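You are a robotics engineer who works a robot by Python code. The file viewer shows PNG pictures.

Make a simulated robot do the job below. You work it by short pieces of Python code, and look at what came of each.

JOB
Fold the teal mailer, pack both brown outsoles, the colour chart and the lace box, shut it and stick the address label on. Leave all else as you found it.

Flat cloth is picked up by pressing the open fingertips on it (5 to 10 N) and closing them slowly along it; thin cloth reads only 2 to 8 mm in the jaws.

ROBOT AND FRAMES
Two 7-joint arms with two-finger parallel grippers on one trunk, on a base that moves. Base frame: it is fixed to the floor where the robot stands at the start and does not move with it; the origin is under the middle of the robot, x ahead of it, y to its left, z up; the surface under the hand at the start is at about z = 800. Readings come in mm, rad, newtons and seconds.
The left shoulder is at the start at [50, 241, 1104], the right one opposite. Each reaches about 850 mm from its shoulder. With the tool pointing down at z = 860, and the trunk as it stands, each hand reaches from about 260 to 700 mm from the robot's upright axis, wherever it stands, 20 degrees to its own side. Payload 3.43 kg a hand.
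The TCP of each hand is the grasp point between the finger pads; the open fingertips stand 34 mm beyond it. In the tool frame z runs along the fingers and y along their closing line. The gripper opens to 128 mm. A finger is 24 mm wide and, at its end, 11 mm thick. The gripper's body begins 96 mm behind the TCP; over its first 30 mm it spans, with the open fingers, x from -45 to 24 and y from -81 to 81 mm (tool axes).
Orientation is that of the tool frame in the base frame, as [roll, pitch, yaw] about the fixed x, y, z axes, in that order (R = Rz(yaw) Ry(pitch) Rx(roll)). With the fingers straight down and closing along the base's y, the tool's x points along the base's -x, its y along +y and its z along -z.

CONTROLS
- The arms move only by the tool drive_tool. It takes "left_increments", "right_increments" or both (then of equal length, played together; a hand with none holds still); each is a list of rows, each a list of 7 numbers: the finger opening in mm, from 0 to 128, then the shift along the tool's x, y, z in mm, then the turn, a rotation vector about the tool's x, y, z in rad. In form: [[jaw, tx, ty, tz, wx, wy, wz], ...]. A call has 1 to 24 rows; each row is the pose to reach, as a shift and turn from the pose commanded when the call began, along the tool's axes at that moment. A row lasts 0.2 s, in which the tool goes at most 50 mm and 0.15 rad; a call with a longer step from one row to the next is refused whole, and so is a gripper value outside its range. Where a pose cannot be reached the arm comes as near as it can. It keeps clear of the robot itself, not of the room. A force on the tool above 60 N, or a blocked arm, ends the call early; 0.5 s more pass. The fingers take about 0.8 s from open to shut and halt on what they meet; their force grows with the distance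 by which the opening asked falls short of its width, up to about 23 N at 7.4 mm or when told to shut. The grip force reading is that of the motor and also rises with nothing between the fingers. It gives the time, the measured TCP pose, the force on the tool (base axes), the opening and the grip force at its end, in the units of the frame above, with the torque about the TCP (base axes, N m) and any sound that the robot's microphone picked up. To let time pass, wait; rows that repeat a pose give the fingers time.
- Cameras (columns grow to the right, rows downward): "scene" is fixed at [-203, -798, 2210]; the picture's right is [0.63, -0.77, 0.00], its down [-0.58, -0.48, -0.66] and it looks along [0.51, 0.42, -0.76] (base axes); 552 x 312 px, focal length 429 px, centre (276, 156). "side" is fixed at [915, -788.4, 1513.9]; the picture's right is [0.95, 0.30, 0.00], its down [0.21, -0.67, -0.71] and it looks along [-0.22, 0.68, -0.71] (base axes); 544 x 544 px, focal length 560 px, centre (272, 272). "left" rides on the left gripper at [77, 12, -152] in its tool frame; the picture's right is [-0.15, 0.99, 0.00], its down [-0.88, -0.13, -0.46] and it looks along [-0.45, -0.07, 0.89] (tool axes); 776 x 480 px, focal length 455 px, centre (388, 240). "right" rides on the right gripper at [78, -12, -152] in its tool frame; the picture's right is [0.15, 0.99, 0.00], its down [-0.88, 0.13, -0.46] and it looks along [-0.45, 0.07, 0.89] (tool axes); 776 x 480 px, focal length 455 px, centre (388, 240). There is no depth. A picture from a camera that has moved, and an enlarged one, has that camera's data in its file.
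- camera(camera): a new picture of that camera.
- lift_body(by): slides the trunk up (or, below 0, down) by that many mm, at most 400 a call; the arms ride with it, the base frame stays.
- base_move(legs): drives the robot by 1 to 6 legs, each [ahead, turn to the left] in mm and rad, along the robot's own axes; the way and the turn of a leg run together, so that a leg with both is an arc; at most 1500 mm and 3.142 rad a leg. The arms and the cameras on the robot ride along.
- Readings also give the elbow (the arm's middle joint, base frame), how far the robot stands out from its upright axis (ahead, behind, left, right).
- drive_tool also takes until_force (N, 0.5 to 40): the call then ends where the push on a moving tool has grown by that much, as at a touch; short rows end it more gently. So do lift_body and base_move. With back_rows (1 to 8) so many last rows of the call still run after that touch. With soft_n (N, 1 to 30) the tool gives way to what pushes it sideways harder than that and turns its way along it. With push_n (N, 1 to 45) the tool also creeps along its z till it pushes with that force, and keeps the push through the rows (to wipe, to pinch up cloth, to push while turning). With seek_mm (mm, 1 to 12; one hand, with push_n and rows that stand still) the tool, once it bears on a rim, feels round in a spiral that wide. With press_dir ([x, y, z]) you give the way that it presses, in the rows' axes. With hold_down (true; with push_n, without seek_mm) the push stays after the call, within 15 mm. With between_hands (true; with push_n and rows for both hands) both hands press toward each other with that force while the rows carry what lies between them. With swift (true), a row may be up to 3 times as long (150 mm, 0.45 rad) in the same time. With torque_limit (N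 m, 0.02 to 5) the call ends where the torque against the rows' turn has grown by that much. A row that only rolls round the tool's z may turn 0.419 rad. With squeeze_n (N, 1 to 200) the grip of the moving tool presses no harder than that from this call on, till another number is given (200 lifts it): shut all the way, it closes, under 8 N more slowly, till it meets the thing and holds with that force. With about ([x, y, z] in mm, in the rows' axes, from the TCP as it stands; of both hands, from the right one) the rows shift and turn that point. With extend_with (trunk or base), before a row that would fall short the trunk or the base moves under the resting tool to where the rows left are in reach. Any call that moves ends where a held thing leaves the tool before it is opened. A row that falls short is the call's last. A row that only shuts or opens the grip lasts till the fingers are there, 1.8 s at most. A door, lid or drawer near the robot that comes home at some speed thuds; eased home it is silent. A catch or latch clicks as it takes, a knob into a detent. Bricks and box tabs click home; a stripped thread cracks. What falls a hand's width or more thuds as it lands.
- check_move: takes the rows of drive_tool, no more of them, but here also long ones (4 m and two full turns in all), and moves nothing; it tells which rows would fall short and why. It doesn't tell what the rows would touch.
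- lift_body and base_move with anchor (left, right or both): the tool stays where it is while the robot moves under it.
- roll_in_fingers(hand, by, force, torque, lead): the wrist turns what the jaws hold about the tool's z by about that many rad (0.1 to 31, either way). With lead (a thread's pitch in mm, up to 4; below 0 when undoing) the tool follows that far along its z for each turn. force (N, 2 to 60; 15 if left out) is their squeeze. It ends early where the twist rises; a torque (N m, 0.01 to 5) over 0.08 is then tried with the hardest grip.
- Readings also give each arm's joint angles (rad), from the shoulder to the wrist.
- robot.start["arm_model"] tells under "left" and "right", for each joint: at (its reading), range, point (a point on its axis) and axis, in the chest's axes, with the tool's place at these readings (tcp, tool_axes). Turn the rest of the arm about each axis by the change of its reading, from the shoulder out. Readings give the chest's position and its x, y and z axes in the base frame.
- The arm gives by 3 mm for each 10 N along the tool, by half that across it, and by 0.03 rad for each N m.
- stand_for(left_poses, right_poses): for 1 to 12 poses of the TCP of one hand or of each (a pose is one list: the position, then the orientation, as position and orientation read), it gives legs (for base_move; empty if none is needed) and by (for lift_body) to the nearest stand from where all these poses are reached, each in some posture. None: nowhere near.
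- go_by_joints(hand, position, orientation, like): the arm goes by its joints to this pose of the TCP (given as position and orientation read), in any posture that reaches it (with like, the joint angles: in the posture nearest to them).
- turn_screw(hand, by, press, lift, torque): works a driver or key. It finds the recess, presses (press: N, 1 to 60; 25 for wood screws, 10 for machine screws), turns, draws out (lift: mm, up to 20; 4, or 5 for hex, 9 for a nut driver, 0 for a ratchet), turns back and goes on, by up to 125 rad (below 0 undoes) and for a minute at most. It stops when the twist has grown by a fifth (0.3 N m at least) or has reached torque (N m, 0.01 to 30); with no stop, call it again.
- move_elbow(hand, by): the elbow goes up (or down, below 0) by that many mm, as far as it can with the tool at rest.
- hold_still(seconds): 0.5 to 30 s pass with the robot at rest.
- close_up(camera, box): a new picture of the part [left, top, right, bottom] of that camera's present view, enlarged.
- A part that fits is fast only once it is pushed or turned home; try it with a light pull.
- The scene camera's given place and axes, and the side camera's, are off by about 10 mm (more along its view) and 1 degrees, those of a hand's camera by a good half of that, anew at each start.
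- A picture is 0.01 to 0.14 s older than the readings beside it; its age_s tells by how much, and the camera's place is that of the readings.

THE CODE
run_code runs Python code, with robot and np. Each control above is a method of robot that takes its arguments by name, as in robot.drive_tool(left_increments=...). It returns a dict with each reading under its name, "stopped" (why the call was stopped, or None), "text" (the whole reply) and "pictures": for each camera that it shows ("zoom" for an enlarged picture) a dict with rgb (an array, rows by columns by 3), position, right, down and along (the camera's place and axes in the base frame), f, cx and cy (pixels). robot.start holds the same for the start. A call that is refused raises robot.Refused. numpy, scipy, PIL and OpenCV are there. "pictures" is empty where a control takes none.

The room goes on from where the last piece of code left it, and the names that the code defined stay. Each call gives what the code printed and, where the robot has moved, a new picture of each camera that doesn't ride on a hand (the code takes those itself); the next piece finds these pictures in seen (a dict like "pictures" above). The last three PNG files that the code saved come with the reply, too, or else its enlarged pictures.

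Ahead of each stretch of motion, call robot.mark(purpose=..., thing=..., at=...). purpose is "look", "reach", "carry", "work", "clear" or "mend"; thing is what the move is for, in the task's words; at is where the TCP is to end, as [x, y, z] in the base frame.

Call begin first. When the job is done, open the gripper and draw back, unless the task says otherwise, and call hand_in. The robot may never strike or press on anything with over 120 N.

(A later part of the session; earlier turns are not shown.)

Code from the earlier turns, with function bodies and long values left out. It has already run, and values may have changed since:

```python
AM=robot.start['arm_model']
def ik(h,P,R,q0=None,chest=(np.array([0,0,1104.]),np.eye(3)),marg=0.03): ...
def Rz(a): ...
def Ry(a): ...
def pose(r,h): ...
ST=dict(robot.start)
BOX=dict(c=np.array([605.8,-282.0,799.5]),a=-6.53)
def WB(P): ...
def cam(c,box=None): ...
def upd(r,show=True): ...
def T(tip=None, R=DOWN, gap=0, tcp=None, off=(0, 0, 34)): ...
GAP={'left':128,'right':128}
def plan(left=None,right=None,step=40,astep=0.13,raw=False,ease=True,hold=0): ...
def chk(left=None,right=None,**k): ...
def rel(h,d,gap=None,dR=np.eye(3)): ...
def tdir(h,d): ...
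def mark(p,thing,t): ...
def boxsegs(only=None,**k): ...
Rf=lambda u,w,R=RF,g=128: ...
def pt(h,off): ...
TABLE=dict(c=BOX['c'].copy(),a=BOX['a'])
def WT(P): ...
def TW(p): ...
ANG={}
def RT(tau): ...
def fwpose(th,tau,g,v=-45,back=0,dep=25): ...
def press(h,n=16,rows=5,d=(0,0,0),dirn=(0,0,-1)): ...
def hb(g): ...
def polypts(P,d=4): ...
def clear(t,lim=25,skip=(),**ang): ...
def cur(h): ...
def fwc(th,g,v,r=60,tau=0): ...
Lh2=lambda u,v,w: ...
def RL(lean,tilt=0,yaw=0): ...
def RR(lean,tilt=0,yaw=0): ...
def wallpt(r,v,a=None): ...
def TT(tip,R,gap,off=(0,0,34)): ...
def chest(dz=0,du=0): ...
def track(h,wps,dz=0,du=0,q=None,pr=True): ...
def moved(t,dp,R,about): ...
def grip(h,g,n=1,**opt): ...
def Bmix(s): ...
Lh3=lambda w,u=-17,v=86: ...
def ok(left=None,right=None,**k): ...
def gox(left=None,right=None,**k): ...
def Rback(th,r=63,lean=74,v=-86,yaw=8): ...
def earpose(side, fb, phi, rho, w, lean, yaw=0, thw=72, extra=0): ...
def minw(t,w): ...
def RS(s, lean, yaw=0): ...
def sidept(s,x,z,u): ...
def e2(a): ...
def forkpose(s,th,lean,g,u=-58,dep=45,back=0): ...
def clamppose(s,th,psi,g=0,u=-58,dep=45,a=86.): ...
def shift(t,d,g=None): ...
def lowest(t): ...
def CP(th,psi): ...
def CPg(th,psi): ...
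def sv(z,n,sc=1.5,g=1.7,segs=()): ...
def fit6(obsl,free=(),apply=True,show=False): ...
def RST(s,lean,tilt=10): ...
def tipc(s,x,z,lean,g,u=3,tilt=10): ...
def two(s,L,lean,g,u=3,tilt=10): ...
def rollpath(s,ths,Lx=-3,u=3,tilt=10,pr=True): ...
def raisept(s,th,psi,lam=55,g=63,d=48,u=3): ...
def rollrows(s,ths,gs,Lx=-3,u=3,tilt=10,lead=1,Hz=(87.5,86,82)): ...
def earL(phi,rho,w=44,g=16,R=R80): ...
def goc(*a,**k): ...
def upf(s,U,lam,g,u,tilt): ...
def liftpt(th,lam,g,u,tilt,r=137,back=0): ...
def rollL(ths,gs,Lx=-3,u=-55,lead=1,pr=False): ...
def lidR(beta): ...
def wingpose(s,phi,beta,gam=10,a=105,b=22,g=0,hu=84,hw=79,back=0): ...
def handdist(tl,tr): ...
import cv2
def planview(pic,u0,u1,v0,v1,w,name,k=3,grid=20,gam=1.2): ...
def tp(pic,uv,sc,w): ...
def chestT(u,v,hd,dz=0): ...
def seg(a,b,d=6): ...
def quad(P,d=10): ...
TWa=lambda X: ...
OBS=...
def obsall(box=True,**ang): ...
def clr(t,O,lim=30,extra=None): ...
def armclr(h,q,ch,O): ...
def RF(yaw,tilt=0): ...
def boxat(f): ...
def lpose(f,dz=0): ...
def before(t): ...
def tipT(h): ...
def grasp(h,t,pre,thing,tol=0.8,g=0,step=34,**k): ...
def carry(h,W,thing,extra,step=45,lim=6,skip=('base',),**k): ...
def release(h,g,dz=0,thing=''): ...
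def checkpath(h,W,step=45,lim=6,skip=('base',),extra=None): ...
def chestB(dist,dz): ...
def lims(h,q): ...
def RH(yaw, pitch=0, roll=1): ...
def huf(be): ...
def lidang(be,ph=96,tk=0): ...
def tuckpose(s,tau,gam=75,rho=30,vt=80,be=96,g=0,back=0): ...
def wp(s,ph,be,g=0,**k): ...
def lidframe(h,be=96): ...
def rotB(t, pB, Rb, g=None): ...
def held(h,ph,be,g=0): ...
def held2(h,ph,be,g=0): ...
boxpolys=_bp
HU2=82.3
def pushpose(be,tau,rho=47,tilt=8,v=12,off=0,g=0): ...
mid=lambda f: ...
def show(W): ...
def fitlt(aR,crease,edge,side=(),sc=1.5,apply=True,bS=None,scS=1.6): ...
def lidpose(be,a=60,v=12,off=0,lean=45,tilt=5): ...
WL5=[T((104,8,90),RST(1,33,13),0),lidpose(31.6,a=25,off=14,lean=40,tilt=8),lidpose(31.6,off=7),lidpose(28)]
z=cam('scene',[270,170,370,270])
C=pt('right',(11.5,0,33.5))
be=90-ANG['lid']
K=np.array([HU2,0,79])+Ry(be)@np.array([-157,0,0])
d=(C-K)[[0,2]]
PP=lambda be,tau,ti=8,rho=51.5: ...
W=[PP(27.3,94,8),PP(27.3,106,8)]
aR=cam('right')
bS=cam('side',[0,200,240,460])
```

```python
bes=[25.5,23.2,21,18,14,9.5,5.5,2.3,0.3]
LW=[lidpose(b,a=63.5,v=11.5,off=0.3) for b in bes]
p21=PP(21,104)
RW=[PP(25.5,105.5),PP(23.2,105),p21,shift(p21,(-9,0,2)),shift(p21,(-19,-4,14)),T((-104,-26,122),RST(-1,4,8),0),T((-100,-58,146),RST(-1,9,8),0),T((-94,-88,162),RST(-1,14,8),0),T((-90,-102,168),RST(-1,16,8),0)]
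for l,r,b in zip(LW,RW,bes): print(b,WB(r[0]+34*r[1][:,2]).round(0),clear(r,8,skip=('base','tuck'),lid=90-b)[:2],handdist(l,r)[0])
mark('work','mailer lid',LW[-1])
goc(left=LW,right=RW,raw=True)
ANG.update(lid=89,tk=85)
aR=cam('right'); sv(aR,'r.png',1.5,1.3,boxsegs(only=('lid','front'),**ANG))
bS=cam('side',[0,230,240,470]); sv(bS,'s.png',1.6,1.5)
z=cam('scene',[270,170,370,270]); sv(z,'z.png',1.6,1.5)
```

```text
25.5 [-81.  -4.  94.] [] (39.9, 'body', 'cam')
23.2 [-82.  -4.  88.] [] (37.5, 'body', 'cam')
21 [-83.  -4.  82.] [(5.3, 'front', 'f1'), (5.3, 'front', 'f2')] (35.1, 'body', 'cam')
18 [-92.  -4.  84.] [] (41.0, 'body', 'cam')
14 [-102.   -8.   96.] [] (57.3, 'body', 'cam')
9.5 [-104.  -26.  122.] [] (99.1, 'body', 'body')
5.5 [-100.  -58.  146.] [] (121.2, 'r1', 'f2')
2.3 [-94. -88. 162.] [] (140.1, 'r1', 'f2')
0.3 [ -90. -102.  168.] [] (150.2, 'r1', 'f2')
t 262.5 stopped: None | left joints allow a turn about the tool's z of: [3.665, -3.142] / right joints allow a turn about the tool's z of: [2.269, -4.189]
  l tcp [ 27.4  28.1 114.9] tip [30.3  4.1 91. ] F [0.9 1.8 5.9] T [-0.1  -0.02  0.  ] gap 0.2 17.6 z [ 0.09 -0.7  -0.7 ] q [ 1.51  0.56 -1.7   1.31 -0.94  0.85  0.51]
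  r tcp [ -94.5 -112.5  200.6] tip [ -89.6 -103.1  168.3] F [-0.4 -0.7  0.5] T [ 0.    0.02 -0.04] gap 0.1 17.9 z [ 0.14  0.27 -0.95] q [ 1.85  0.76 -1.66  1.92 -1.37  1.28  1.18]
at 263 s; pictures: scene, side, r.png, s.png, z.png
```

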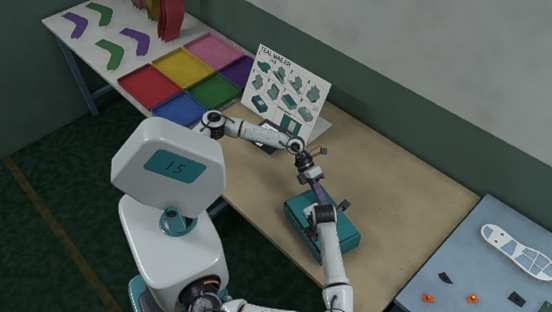

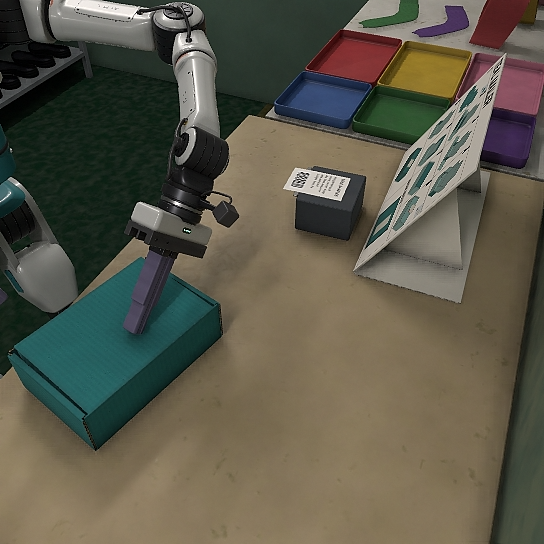

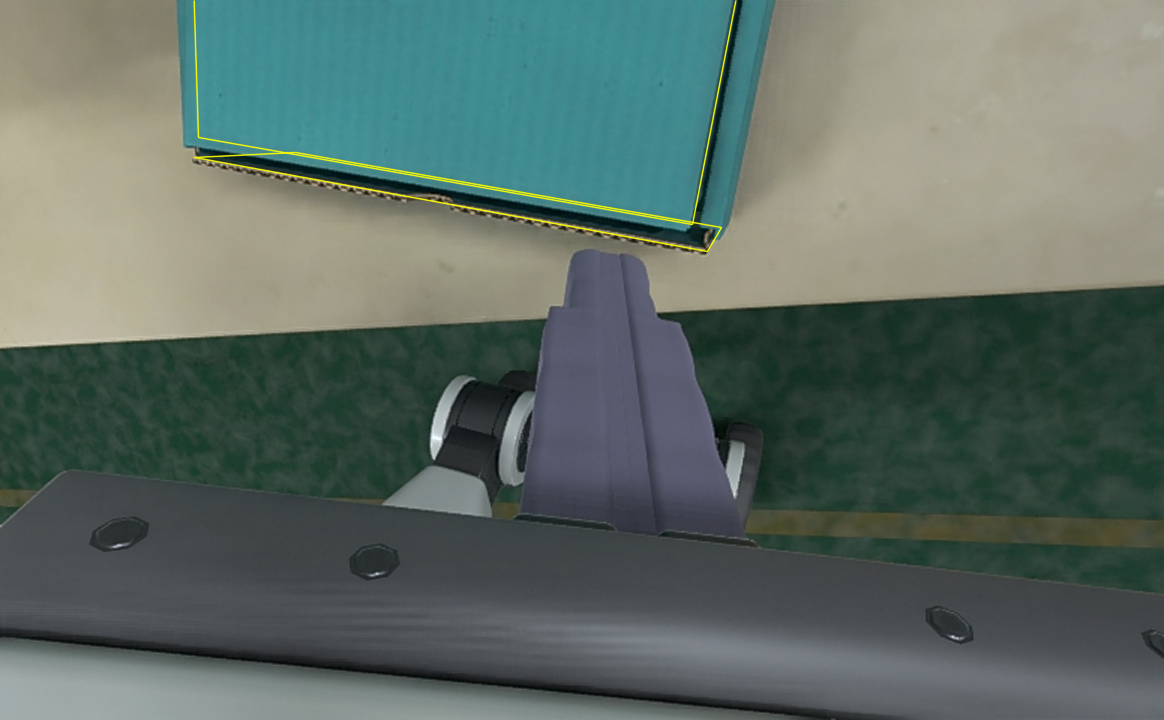

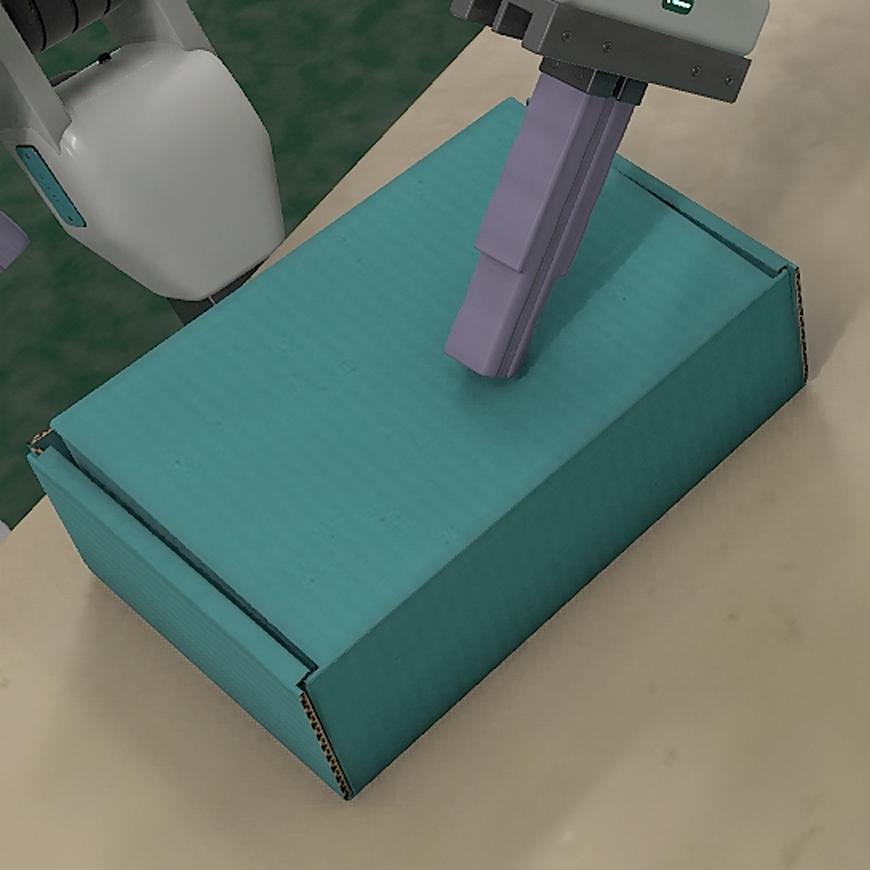

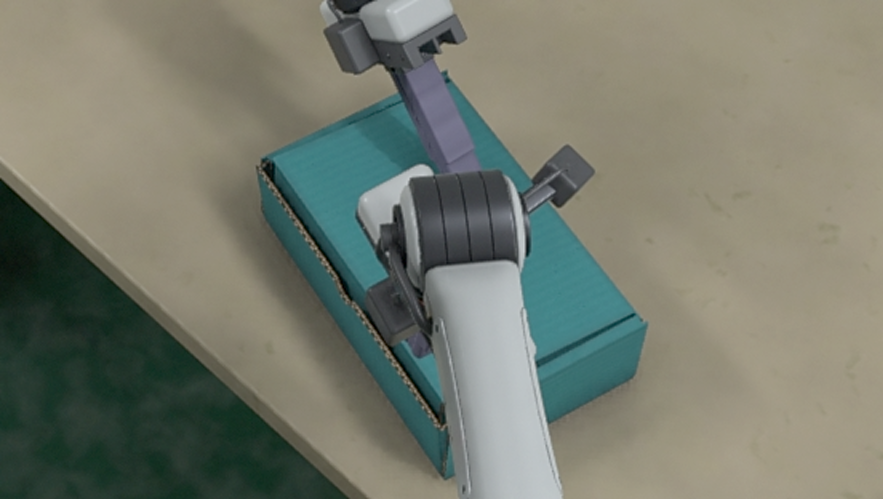

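```python
mark('work','mailer lid',rel('left',(0,0,-7)))
r=upd(robot.drive_tool(left_increments=[[0]+tdir('left',(0,0,-d))+[0,0,0] for d in(3,6,8,10)],until_force=7))
print(pt('left',(-10.5,-9.5,32.5)))
bS=cam('side',[0,230,240,470]); sv(bS,'s.png',1.6,1.5)
aR=cam('right'); sv(aR,'r.png',1.5,1.3)
```

```text
t 263.6 stopped: None | left joints allow a turn about the tool's z of: [3.491, -3.142]
  l tcp [ 27.5  29.6 108.3] tip [30.4  5.5 84.5] F [-0.8  2.4 11.2] T [-0.13  0.05  0.01] gap 0.2 18.2 z [ 0.09 -0.71 -0.7 ] q [ 1.5   0.56 -1.7   1.3  -0.94  0.85  0.49]
  r tcp [ -95.5 -112.1  200.5] tip [ -90.6 -102.8  168.2] F [-0.1  0.7  1.1] T [-0.01  0.01 -0.03] gap 0.1 18.0 z [ 0.14  0.27 -0.95] q [ 1.85  0.76 -1.66  1.93 -1.37  1.28  1.18]
[19.8  12.63 78.17]
at 264 s; pictures: scene, side, s.png, r.png
```

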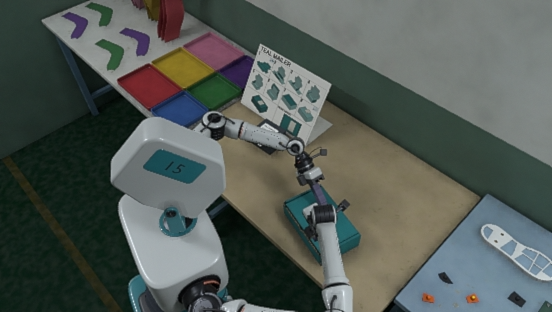

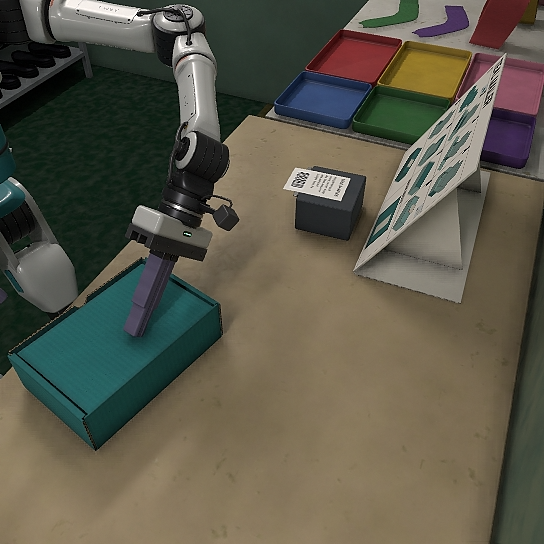

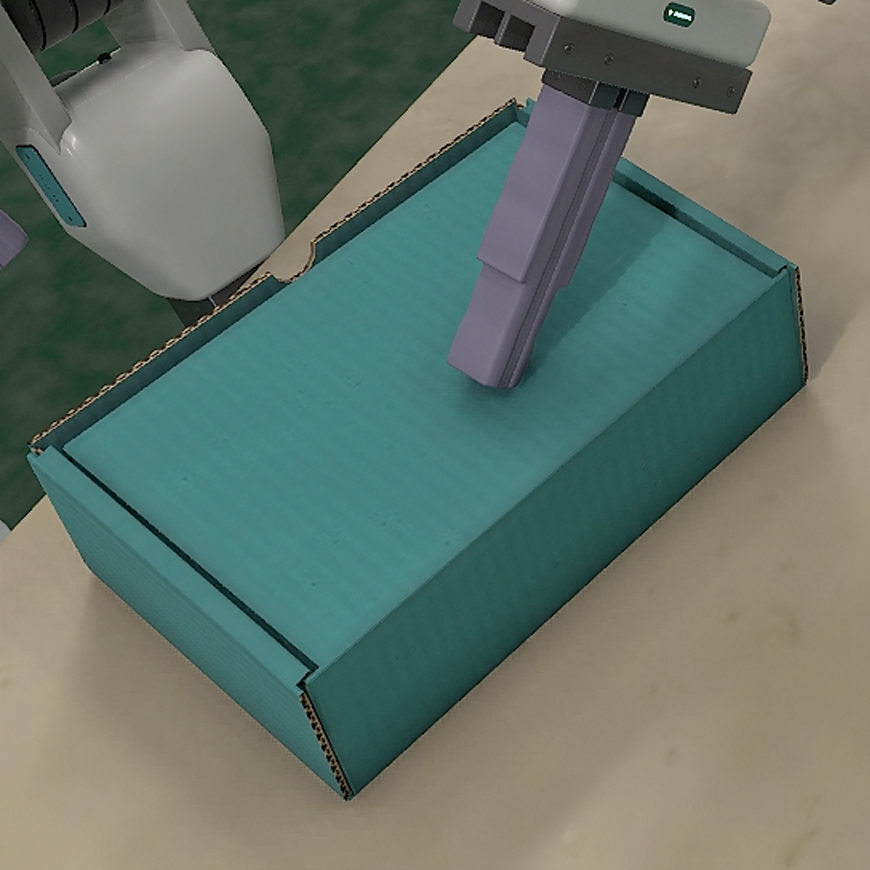

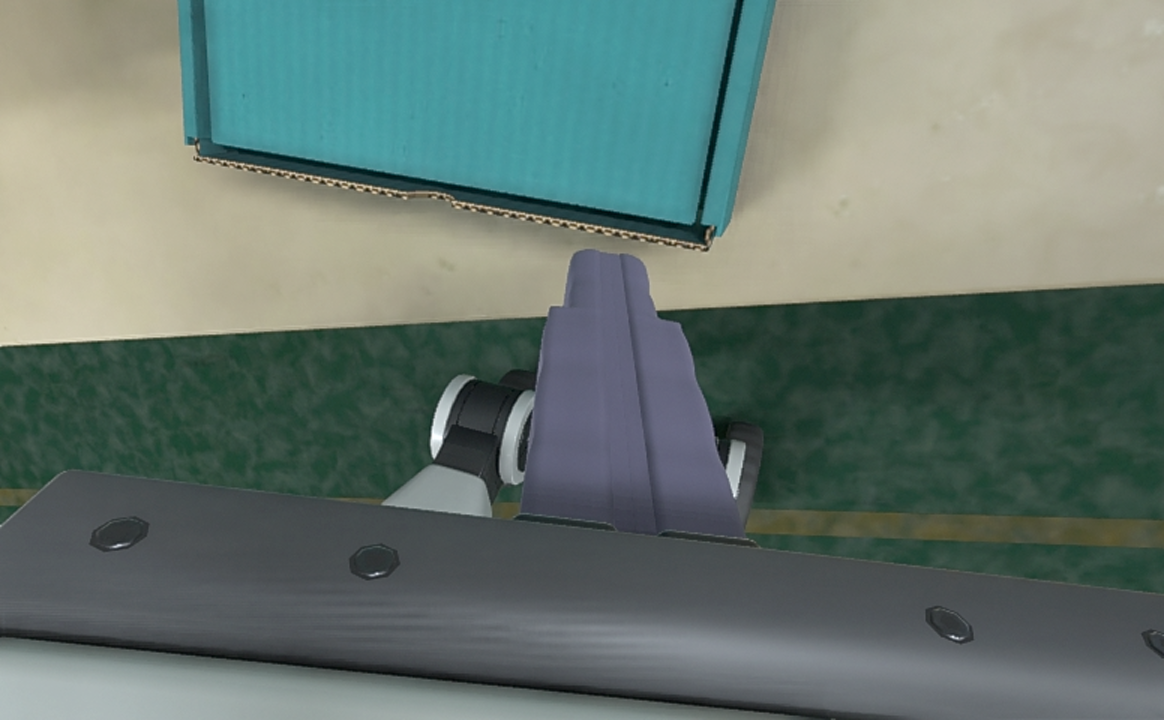

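```python
zl=cam('side',[275,155,375,245]); sv(zl,'s.png',1.8,1.5)
zg=cam('side',[345,40,525,290]); sv(zg,'g.png',2,1.3)
zs=cam('scene',[230,35,365,165]); sv(zs,'z.png',2.5,1.3)
print(list(OBS.keys()))
```

```text
['sign', 'disp', 'label']
at 264 s; pictures: s.png, g.png, z.png
```

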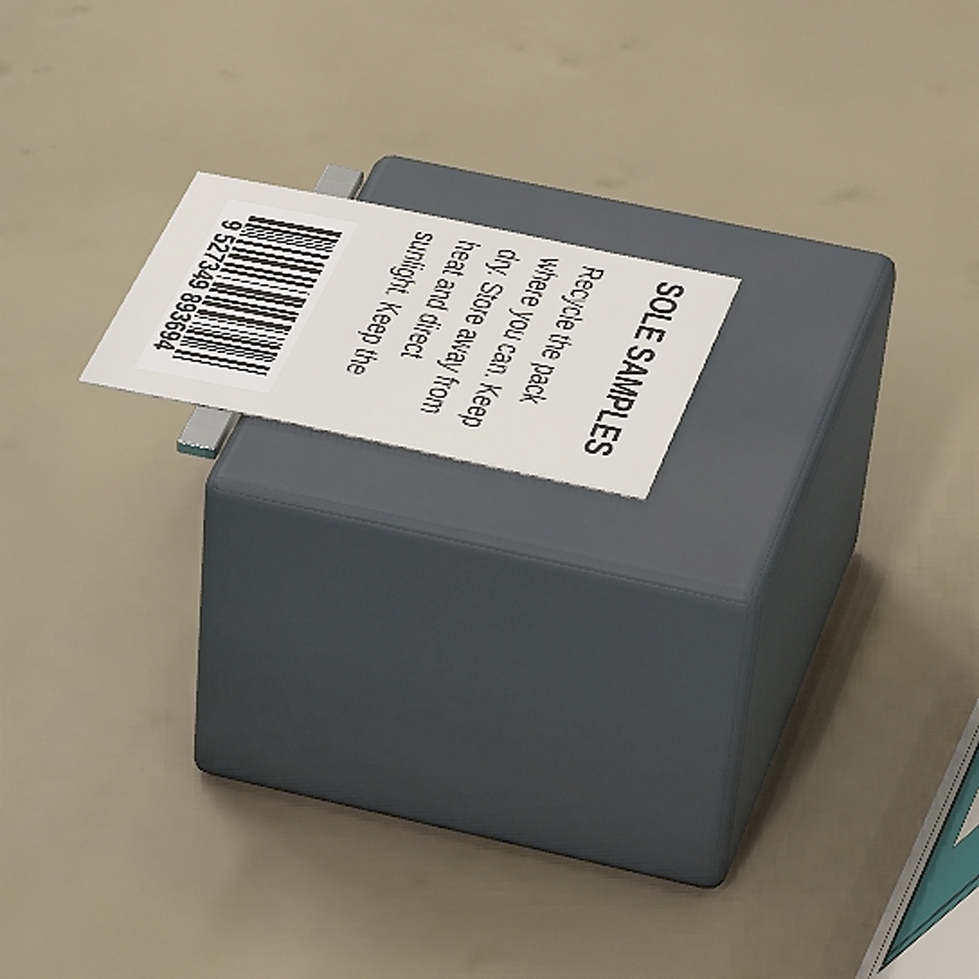

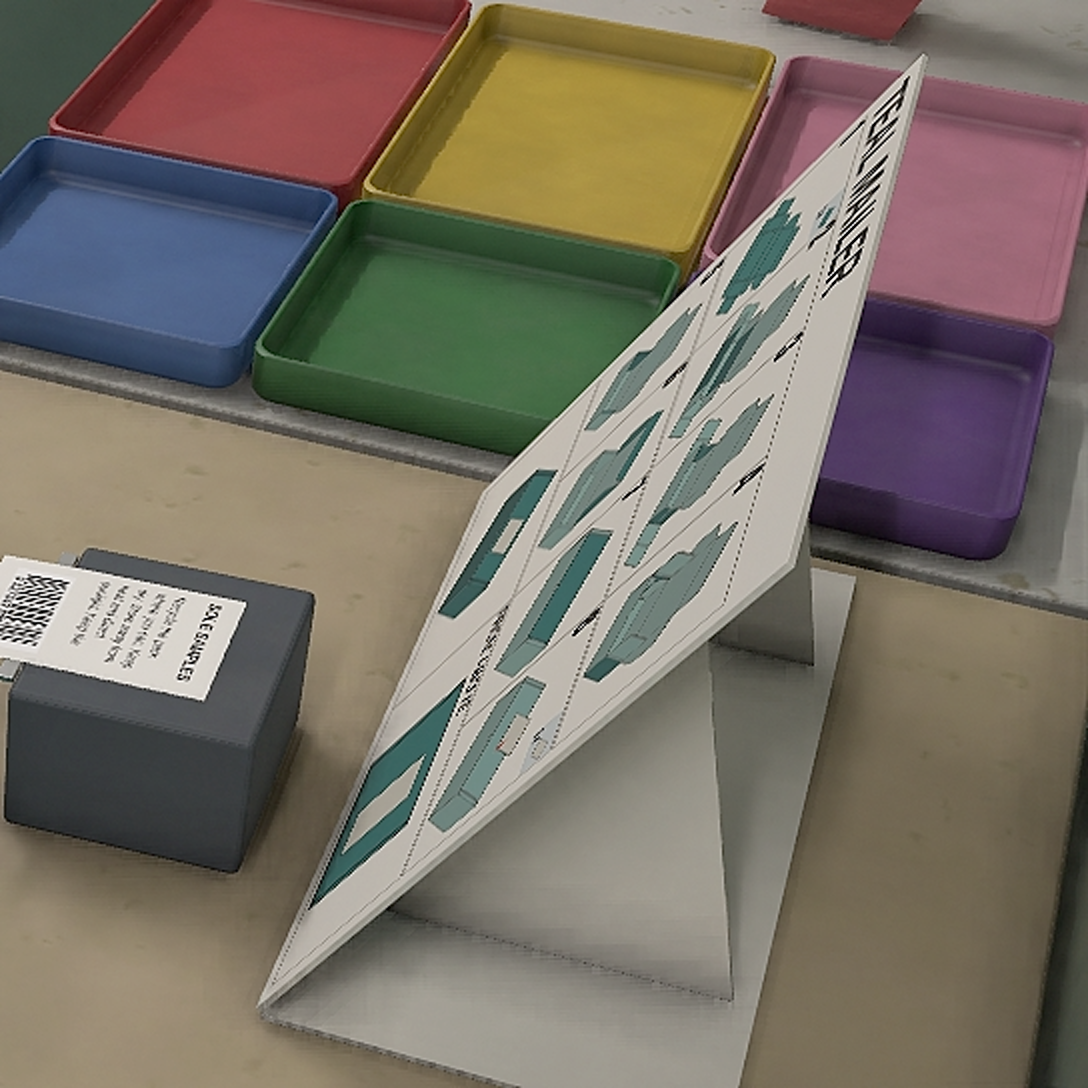

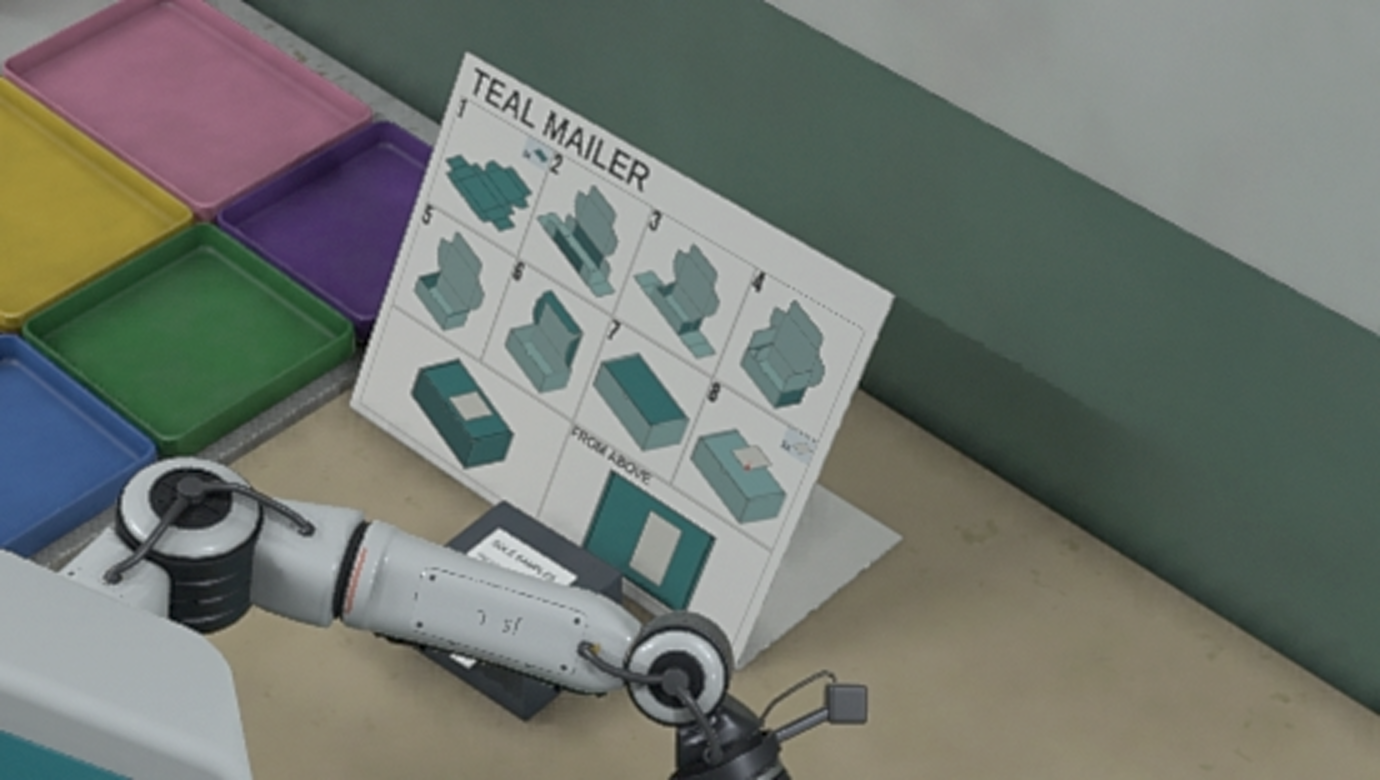

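```python
for nm,uv in dict(nearR=(79,380),nearL=(198,171),farL=(741,280),farR=(647,499),barR0=(177,443),barR1=(216,450),barL0=(329,164),barL1=(363,171)).items(): print(nm,tp(zl,uv,1.8,73 if nm[0]!='b' else 72))
g1=cam('side',[348,190,428,255]); sv(g1,'g.png',2,1.3)
g2=cam('scene',[272,108,312,142]); sv(g2,'z.png',3,1.3)
print(g1['rgb'].shape,g2['rgb'].shape)
```

```text
nearR [ 31.8 334.6  73. ]
nearL [ 26. 410.  73.]
farL [139.  418.9  73. ]
farR [145.  343.8  73. ]
barR0 [ 56.5 324.9  72. ]
barR1 [ 64.1 325.9  72. ]
barL0 [ 49.  424.7  72. ]
barL1 [ 56.3 425.1  72. ]
(544, 544, 3) (312, 552, 3)
at 264 s; pictures: g.png, z.png
```

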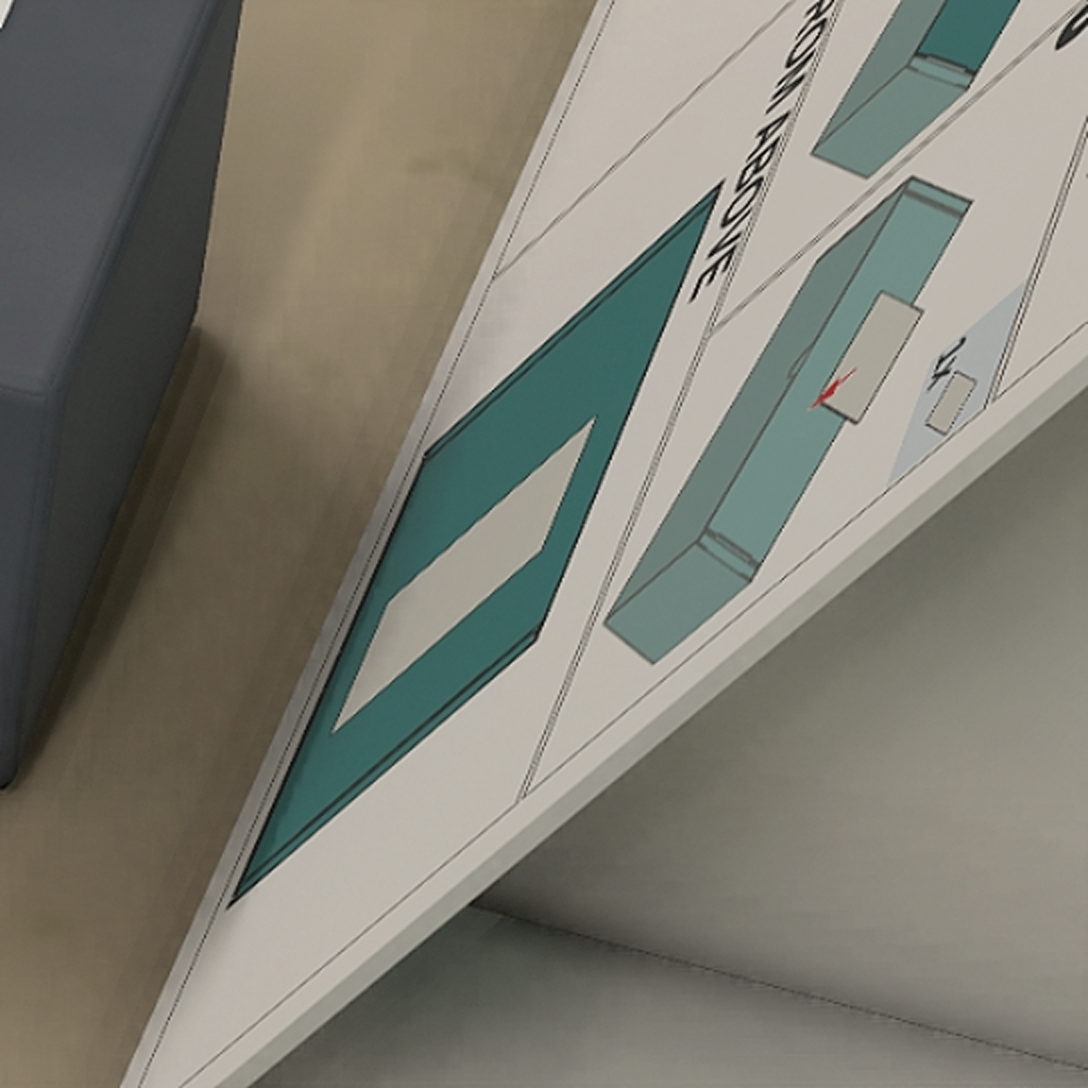

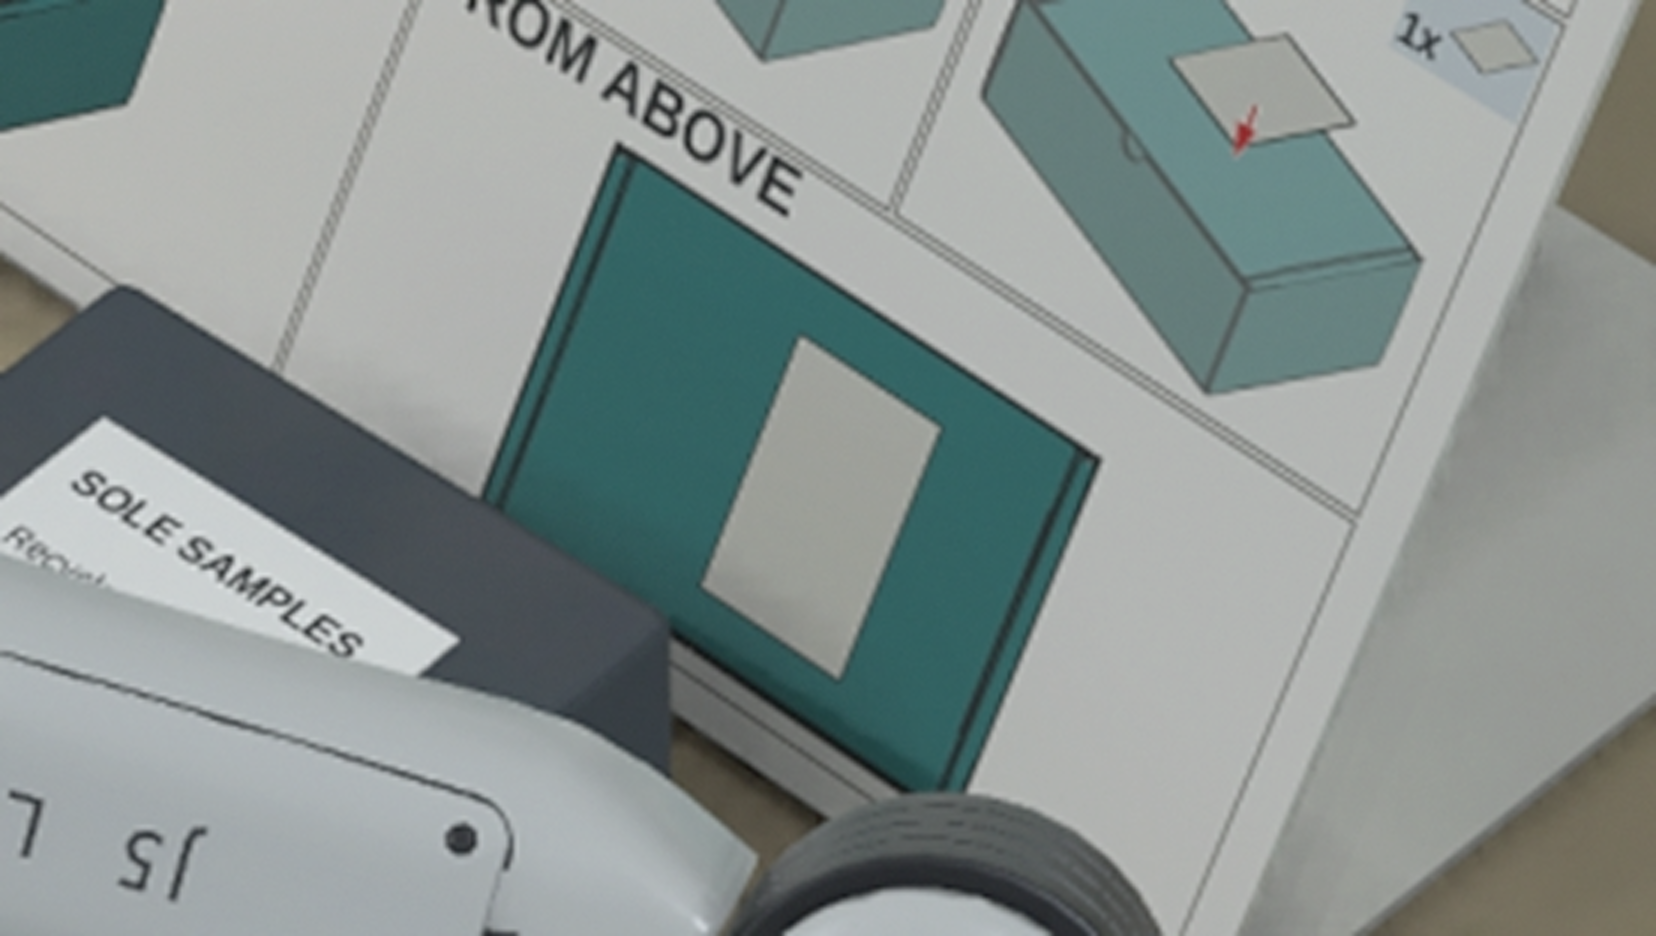

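```python
src=np.float32([(722,182),(538,640),(229,908),(425,455)])  # back-left, back-right, front-right, front-left
dst=np.float32([(84,127.5),(84,-127.5),(-84,-127.5),(-84,127.5)])
H=cv2.getPerspectiveTransform(src,dst)
L=cv2.perspectiveTransform(np.float32([[(596,415),(541,550),(332,734),(386,603)]]),H)[0]; print(L.round(1),L.mean(0))
print('box in table',WT(BOX['c']),BOX['a']-TABLE['a'])
print('chest',WT(np.array(ST['chest position'])), np.round(ST['chest axes'],2))
print(AM['left']['range'])
for roll in(1,-1):
  for yaw in(-45,-35,-20,0,15):
    for pitch in (0,):
        t=TT((40,380,73),RH(yaw,pitch,roll),20)
        best=None
        for q0 in (ST['left_joint angles'],AM['left']['at'],[1.0,0.6,-1.0,1.2,0,0.5,1.5*roll],[1.0,0.6,-1.0,1.2,0,0.5,-1.5*roll]):
            q,e=ik('left',t[0],t[1],np.array(q0),chest())
            if e<1: 
                if best is None: best=q
        print(roll,yaw,pitch,None if best is None else best.round(2))
```

```text
[[ 57.1  18.4]
 [ 57.  -56.1]
 [-58.1 -55.6]
 [-60.1  19. ]] [ -1.04 -18.58]
box in table [-52.81 -82.07   0.  ] -14.767421142439108
chest [-580.85   55.2   348.7 ] [[ 0.93 -0.37  0.  ]
 [ 0.37  0.93 -0.  ]
 [-0.    0.    1.  ]]
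[[-1.15192, 2.96706], [-0.40143, 2.56563], [-2.56563, 2.56563], [0.03491, 2.51327], [-2.86234, 2.86234], [-2.00713, 2.00713], [-3.00197, 3.00197]]
1 -45 0 [ 1.06  1.41 -2.01  1.27 -2.19 -1.12 -1.08]
1 -35 0 [ 1.05  1.47 -2.01  1.49 -1.95 -1.   -1.34]
1 -20 0 [ 1.06  1.49 -2.04  1.74 -1.48 -0.98 -1.8 ]
1 0 0 [ 0.86  1.38 -1.82  1.93 -0.96 -1.24 -2.29]
1 15 0 [-0.16  0.97 -0.47  1.96  2.19  1.15  0.29]
-1 -45 0 [ 0.82  1.42 -1.71  1.27  0.89  1.09 -1.05]
-1 -35 0 [ 0.94  1.48 -1.89  1.49  1.18  0.98 -1.33]
-1 -20 0 [ 1.03  1.49 -2.01  1.74  1.66  0.98 -1.8 ]
-1 0 0 [ 0.93  1.38 -1.89  1.93 -0.96 -1.25  0.86]
-1 15 0 [ 0.84  1.22 -1.74  1.96 -0.7  -1.53  0.64]
at 264 s; pictures: none, as the robot has not moved
```

```python
ANG.update(lid=90,tk=88)
LY=4.5; LE=np.array([28.9,375.0,73.])   # label yaw, near-edge middle (table)
def pinch(d,back=0,g=20,pitch=0,dep=None,dz=0):
    R=RH(LY-d,pitch,-1); dep=20.5-12*np.sin(np.radians(d)) if dep is None else dep
    return TT(LE+Rz(LY)@np.array([dep,0,dz])-back*R[:,2],R,g)
def place(d,pit=10,w=97,g=0):
    dep=20.5-12*np.sin(np.radians(d))
    return T((-58+dep,-18.5,w),Ry(pit)@RH(-d,0,-1),g)
for d in(20,30,40):
    print('d',d)
    WLb=[TT((-30,-55,128),Rz(BOX['a']-TABLE['a'])@RST(1,50,8),0),TT((-55,110,150),RH(-72,24,-1),10),TT((-45,300,125),RH(-48,9,-1),20),pinch(d,62,dz=10),pinch(d,45)]
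    pl_=plan(left=WLb,step=45,astep=0.14)['left']
    q=np.array(ST['left_joint angles'])
    for i,t in enumerate(pl_): 
        q,e=ik('left',t[0],t[1],q,chest())
        if d==30: print('   ',WT(t[0]+34*t[1][:,2]).round(0),q.round(2),round(e,1))
    q=track('left',[pinch(d)],q=q)
    q=track('left',[T((-70,200,140),RH(-d,5,-1),0),T((-50,60,120),RH(-d,5,-1),0),place(d)],q=q)
sv(bS,'s.png',1.2,1.5)
def hsegs(h,keys=('body','motor','cam','wrist')):
    P,R=pose(ST,h); S=[]
    for k in keys:
        lo,hi=hb(GAP[h])[k]; C=np.array([[x,y,z] for x in(lo[0],hi[0]) for y in(lo[1],hi[1]) for z in(lo[2],hi[2])])@R.T+P
        S+=[(C[i],C[j]) for i in range(8) for j in range(i) if bin(i^j).count('1')==1]
    return S
sv(cam('side',[110,150,260,300]),'s.png',1.6,1.5,hsegs('left',('body',)))
```

```text
d 20
   l err 0.0 q [ 1.47  1.42 -2.5   1.79  1.85  1.08 -1.91] elbow [-336.  555.  327.]
   l err 0.0 q [ 1.6   1.26 -2.51  2.4   2.16  1.06 -2.54] elbow [-291.  529.  336.]
   l err 0.0 q [ 1.27  0.69 -2.13  2.27  2.47  1.42 -2.77] elbow [-195.  393.  266.]
   l err 0.0 q [ 1.21  0.43 -2.01  2.12  2.67  1.46 -2.8 ] elbow [-182.  315.  238.]
d 30
    [-26. -70. 105.] [ 1.51  0.65 -1.68  1.41 -0.93  0.82  0.51] 0.0
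    [-32. -40. 130.] [ 1.52  0.8  -1.66  1.57 -0.92  0.75  0.54] 0.0
    [-39.   1. 136.] [ 1.49  0.99 -1.66  1.74 -0.92  0.63  0.57] 0.0
    [-45.  43. 141.] [ 1.45  1.17 -1.65  1.87 -0.88  0.53  0.56] 0.0
    [-51.  85. 147.] [ 1.38  1.34 -1.63  1.98 -0.78  0.45  0.48] 0.0
    [-54. 128. 148.] [ 1.3   1.49 -1.62  2.04 -0.55  0.38  0.25] 0.0
    [-51. 172. 142.] [ 1.3   1.61 -1.72  2.05 -0.14  0.36 -0.2 ] 0.0
    [-49. 216. 136.] [ 1.4   1.7  -1.91  2.03  0.2   0.4  -0.57] 0.0
    [-47. 260. 130.] [ 1.49  1.78 -2.07  1.99  0.4   0.48 -0.8 ] 0.0
    [-44. 304. 124.] [ 1.57  1.84 -2.21  1.93  0.54  0.57 -0.95] 0.0
    [-33. 336. 110.] [ 1.73  1.87 -2.42  1.89  0.73  0.6  -1.16] 0.0
    [-22. 369.  97.] [ 1.73  1.82 -2.54  1.83  1.03  0.73 -1.41] 0.0
    [-13. 403.  83.] [ 1.54  1.68 -2.54  1.76  1.35  0.97 -1.6 ] 0.0
    [  3. 396.  73.] [ 1.49  1.58 -2.54  1.71  1.44  1.03 -1.62] 0.0
   l err 0.0 q [ 1.49  1.45 -2.51  1.65  1.55  1.01 -1.64] elbow [-344.  558.  329.]
   l err 0.0 q [ 1.66  1.41 -2.48  2.31  1.89  0.72 -2.31] elbow [-331.  553.  338.]
   l err 0.0 q [ 1.42  0.8  -2.27  2.25  2.34  1.17 -2.62] elbow [-200.  422.  302.]
   l err 0.0 q [ 1.34  0.53 -2.14  2.14  2.57  1.24 -2.64] elbow [-176.  344.  274.]
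d 40
   l err 0.0 q [ 1.48  1.42 -2.51  1.48  1.28  1.06 -1.36] elbow [-337.  555.  327.]
   l err 0.0 q [ 1.65  1.48 -2.39  2.19  1.42  0.52 -1.84] elbow [-348.  561.  337.]
   l err 0.0 q [ 1.49  0.91 -2.31  2.19  2.14  0.89 -2.44] elbow [-215.  451.  319.]
   l err 0.0 q [ 1.4   0.64 -2.21  2.1   2.38  0.99 -2.48] elbow [-181.  374.  294.]
at 264 s; pictures: s.png
```

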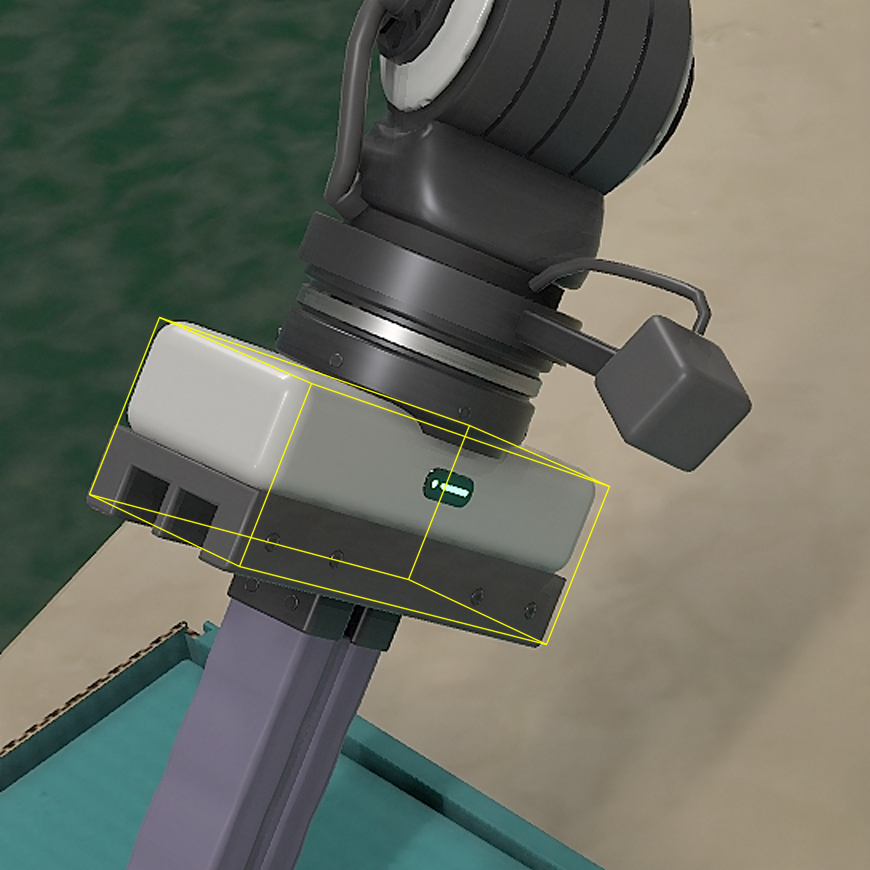

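```python
DL=35
WLb=[TT((-28,-62,122),Rz(BOX['a']-TABLE['a'])@RST(1,47,8),0),TT((-50,110,145),RH(-72,27,-1),10),TT((-40,300,120),RH(-50,10,-1),20),pinch(DL,56,dz=12,pitch=1),pinch(DL,38,dz=1,pitch=1)]
pl_=plan(left=WLb,step=45,astep=0.13)['left']; O=obsall()
for t in pl_: print(WT(t[0]+34*t[1][:,2]).round(0),clr(t,{k:v for k,v in O.items() if k!='base'},25)[:2],round(lowest(t)) if not isinstance(lowest(t),tuple) else lowest(t))
chk(left=WLb,step=45,astep=0.13)
```

```text
Traceback (most recent call last):
  File "code159", line 4, in <module>
    for t in pl_: print(WT(t[0]+34*t[1][:,2]).round(0),clr(t,{k:v for k,v in O.items() if k!='base'},25)[:2],round(lowest(t)) if not isinstance(lowest(t),tuple) else lowest(t))
                                                                                                             ~~~~~^^^^^^^^^^^
TypeError: type dict doesn't define __round__ method
at 264 s; pictures: none, as the robot has not moved
```

```python
for t in pl_: print(WT(t[0]+34*t[1][:,2]).round(0),clr(t,{k:v for k,v in O.items() if k!='base'},25)[:2],round(min(lowest(t).values())))
chk(left=WLb,step=45,astep=0.13)
```

```text
Traceback (most recent call last):
  File "code160", line 1, in <module>
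    for t in pl_: print(WT(t[0]+34*t[1][:,2]).round(0),clr(t,{k:v for k,v in O.items() if k!='base'},25)[:2],round(min(lowest(t).values())))
                                                                                                                   ~~~^^^^^^^^^^^^^^^^^^^^
ValueError: min() iterable argument is empty
at 264 s; pictures: none, as the robot has not moved
```

```python
for t in pl_: print(WT(t[0]+34*t[1][:,2]).round(0),clr(t,{k:v for k,v in O.items() if k!='base'},25)[:2],lowest(t))
chk(left=WLb,step=45,astep=0.13)
```

```text
[-26. -71. 106.] [(18.7, 'lid', 'f2')] {}
[-31. -39. 125.] [] {}
[-36.   1. 130.] [] {}
[-42.  41. 136.] [] {}
[-47.  82. 141.] [] {}
[-49. 124. 143.] [] {}
[-47. 167. 137.] [] {}
[-44. 211. 131.] [] {}
[-42. 255. 126.] [] {}
[-40. 300. 120.] [] {}
[-28. 335. 109.] [] {}
[-17. 370.  97.] [] {}
[ -5. 404.  85.] [] {}
[ 10. 395.  75.] [(13.5, 'label', 'f2'), (15.6, 'label', 'f1')] {'body': 13.9}
14 rows: every row is in reach
at 264 s; pictures: scene, side
```

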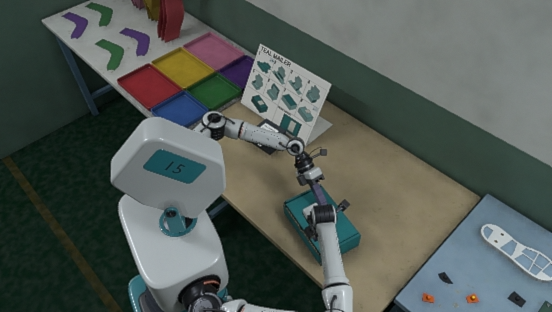

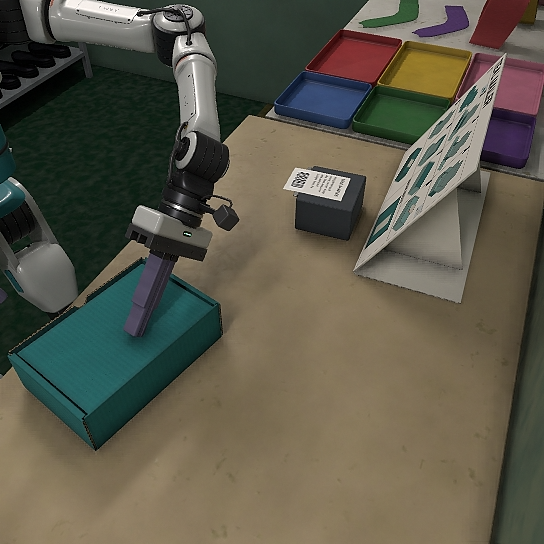

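```python
WLb[-1]=pinch(DL,38,dz=3,pitch=1)
mark('reach','address label',pinch(DL))
goc(left=WLb,step=45,astep=0.13)
print(tipT('left'))
aL=cam('left'); sv(aL,'l.png',1.5,1.3)
zl=cam('side',[235,130,375,250]); sv(zl,'z.png',1.6,1.5)
bS=cam('side',[0,230,240,470]); sv(bS,'s.png',1.6,1.5)
```

```text
t 267.0 stopped: None | left joints allow a turn about the tool's z of: [1.571, -4.363]
  l tcp [-94.  489.5  78.3] tip [-61.3 480.2  77.3] F [0.1 0.5 0.5] T [ 0.02  0.02 -0.03] gap 20.1 0.1 z [ 0.96 -0.27 -0.03] q [ 1.44  1.59 -2.42  1.64  1.25  0.96 -1.45]
  r tcp [ -93.9 -113.2  198.6] tip [ -89.  -103.9  166.3] F [-0.5 -0.2 -0.4] T [-0.05  0.    0.  ] gap 0.1 18.0 z [ 0.14  0.27 -0.95] q [ 1.85  0.76 -1.67  1.93 -1.37  1.28  1.18]
[ 10.3 397.9  77.3]
at 267 s; pictures: scene, side, l.png, z.png, s.png
```

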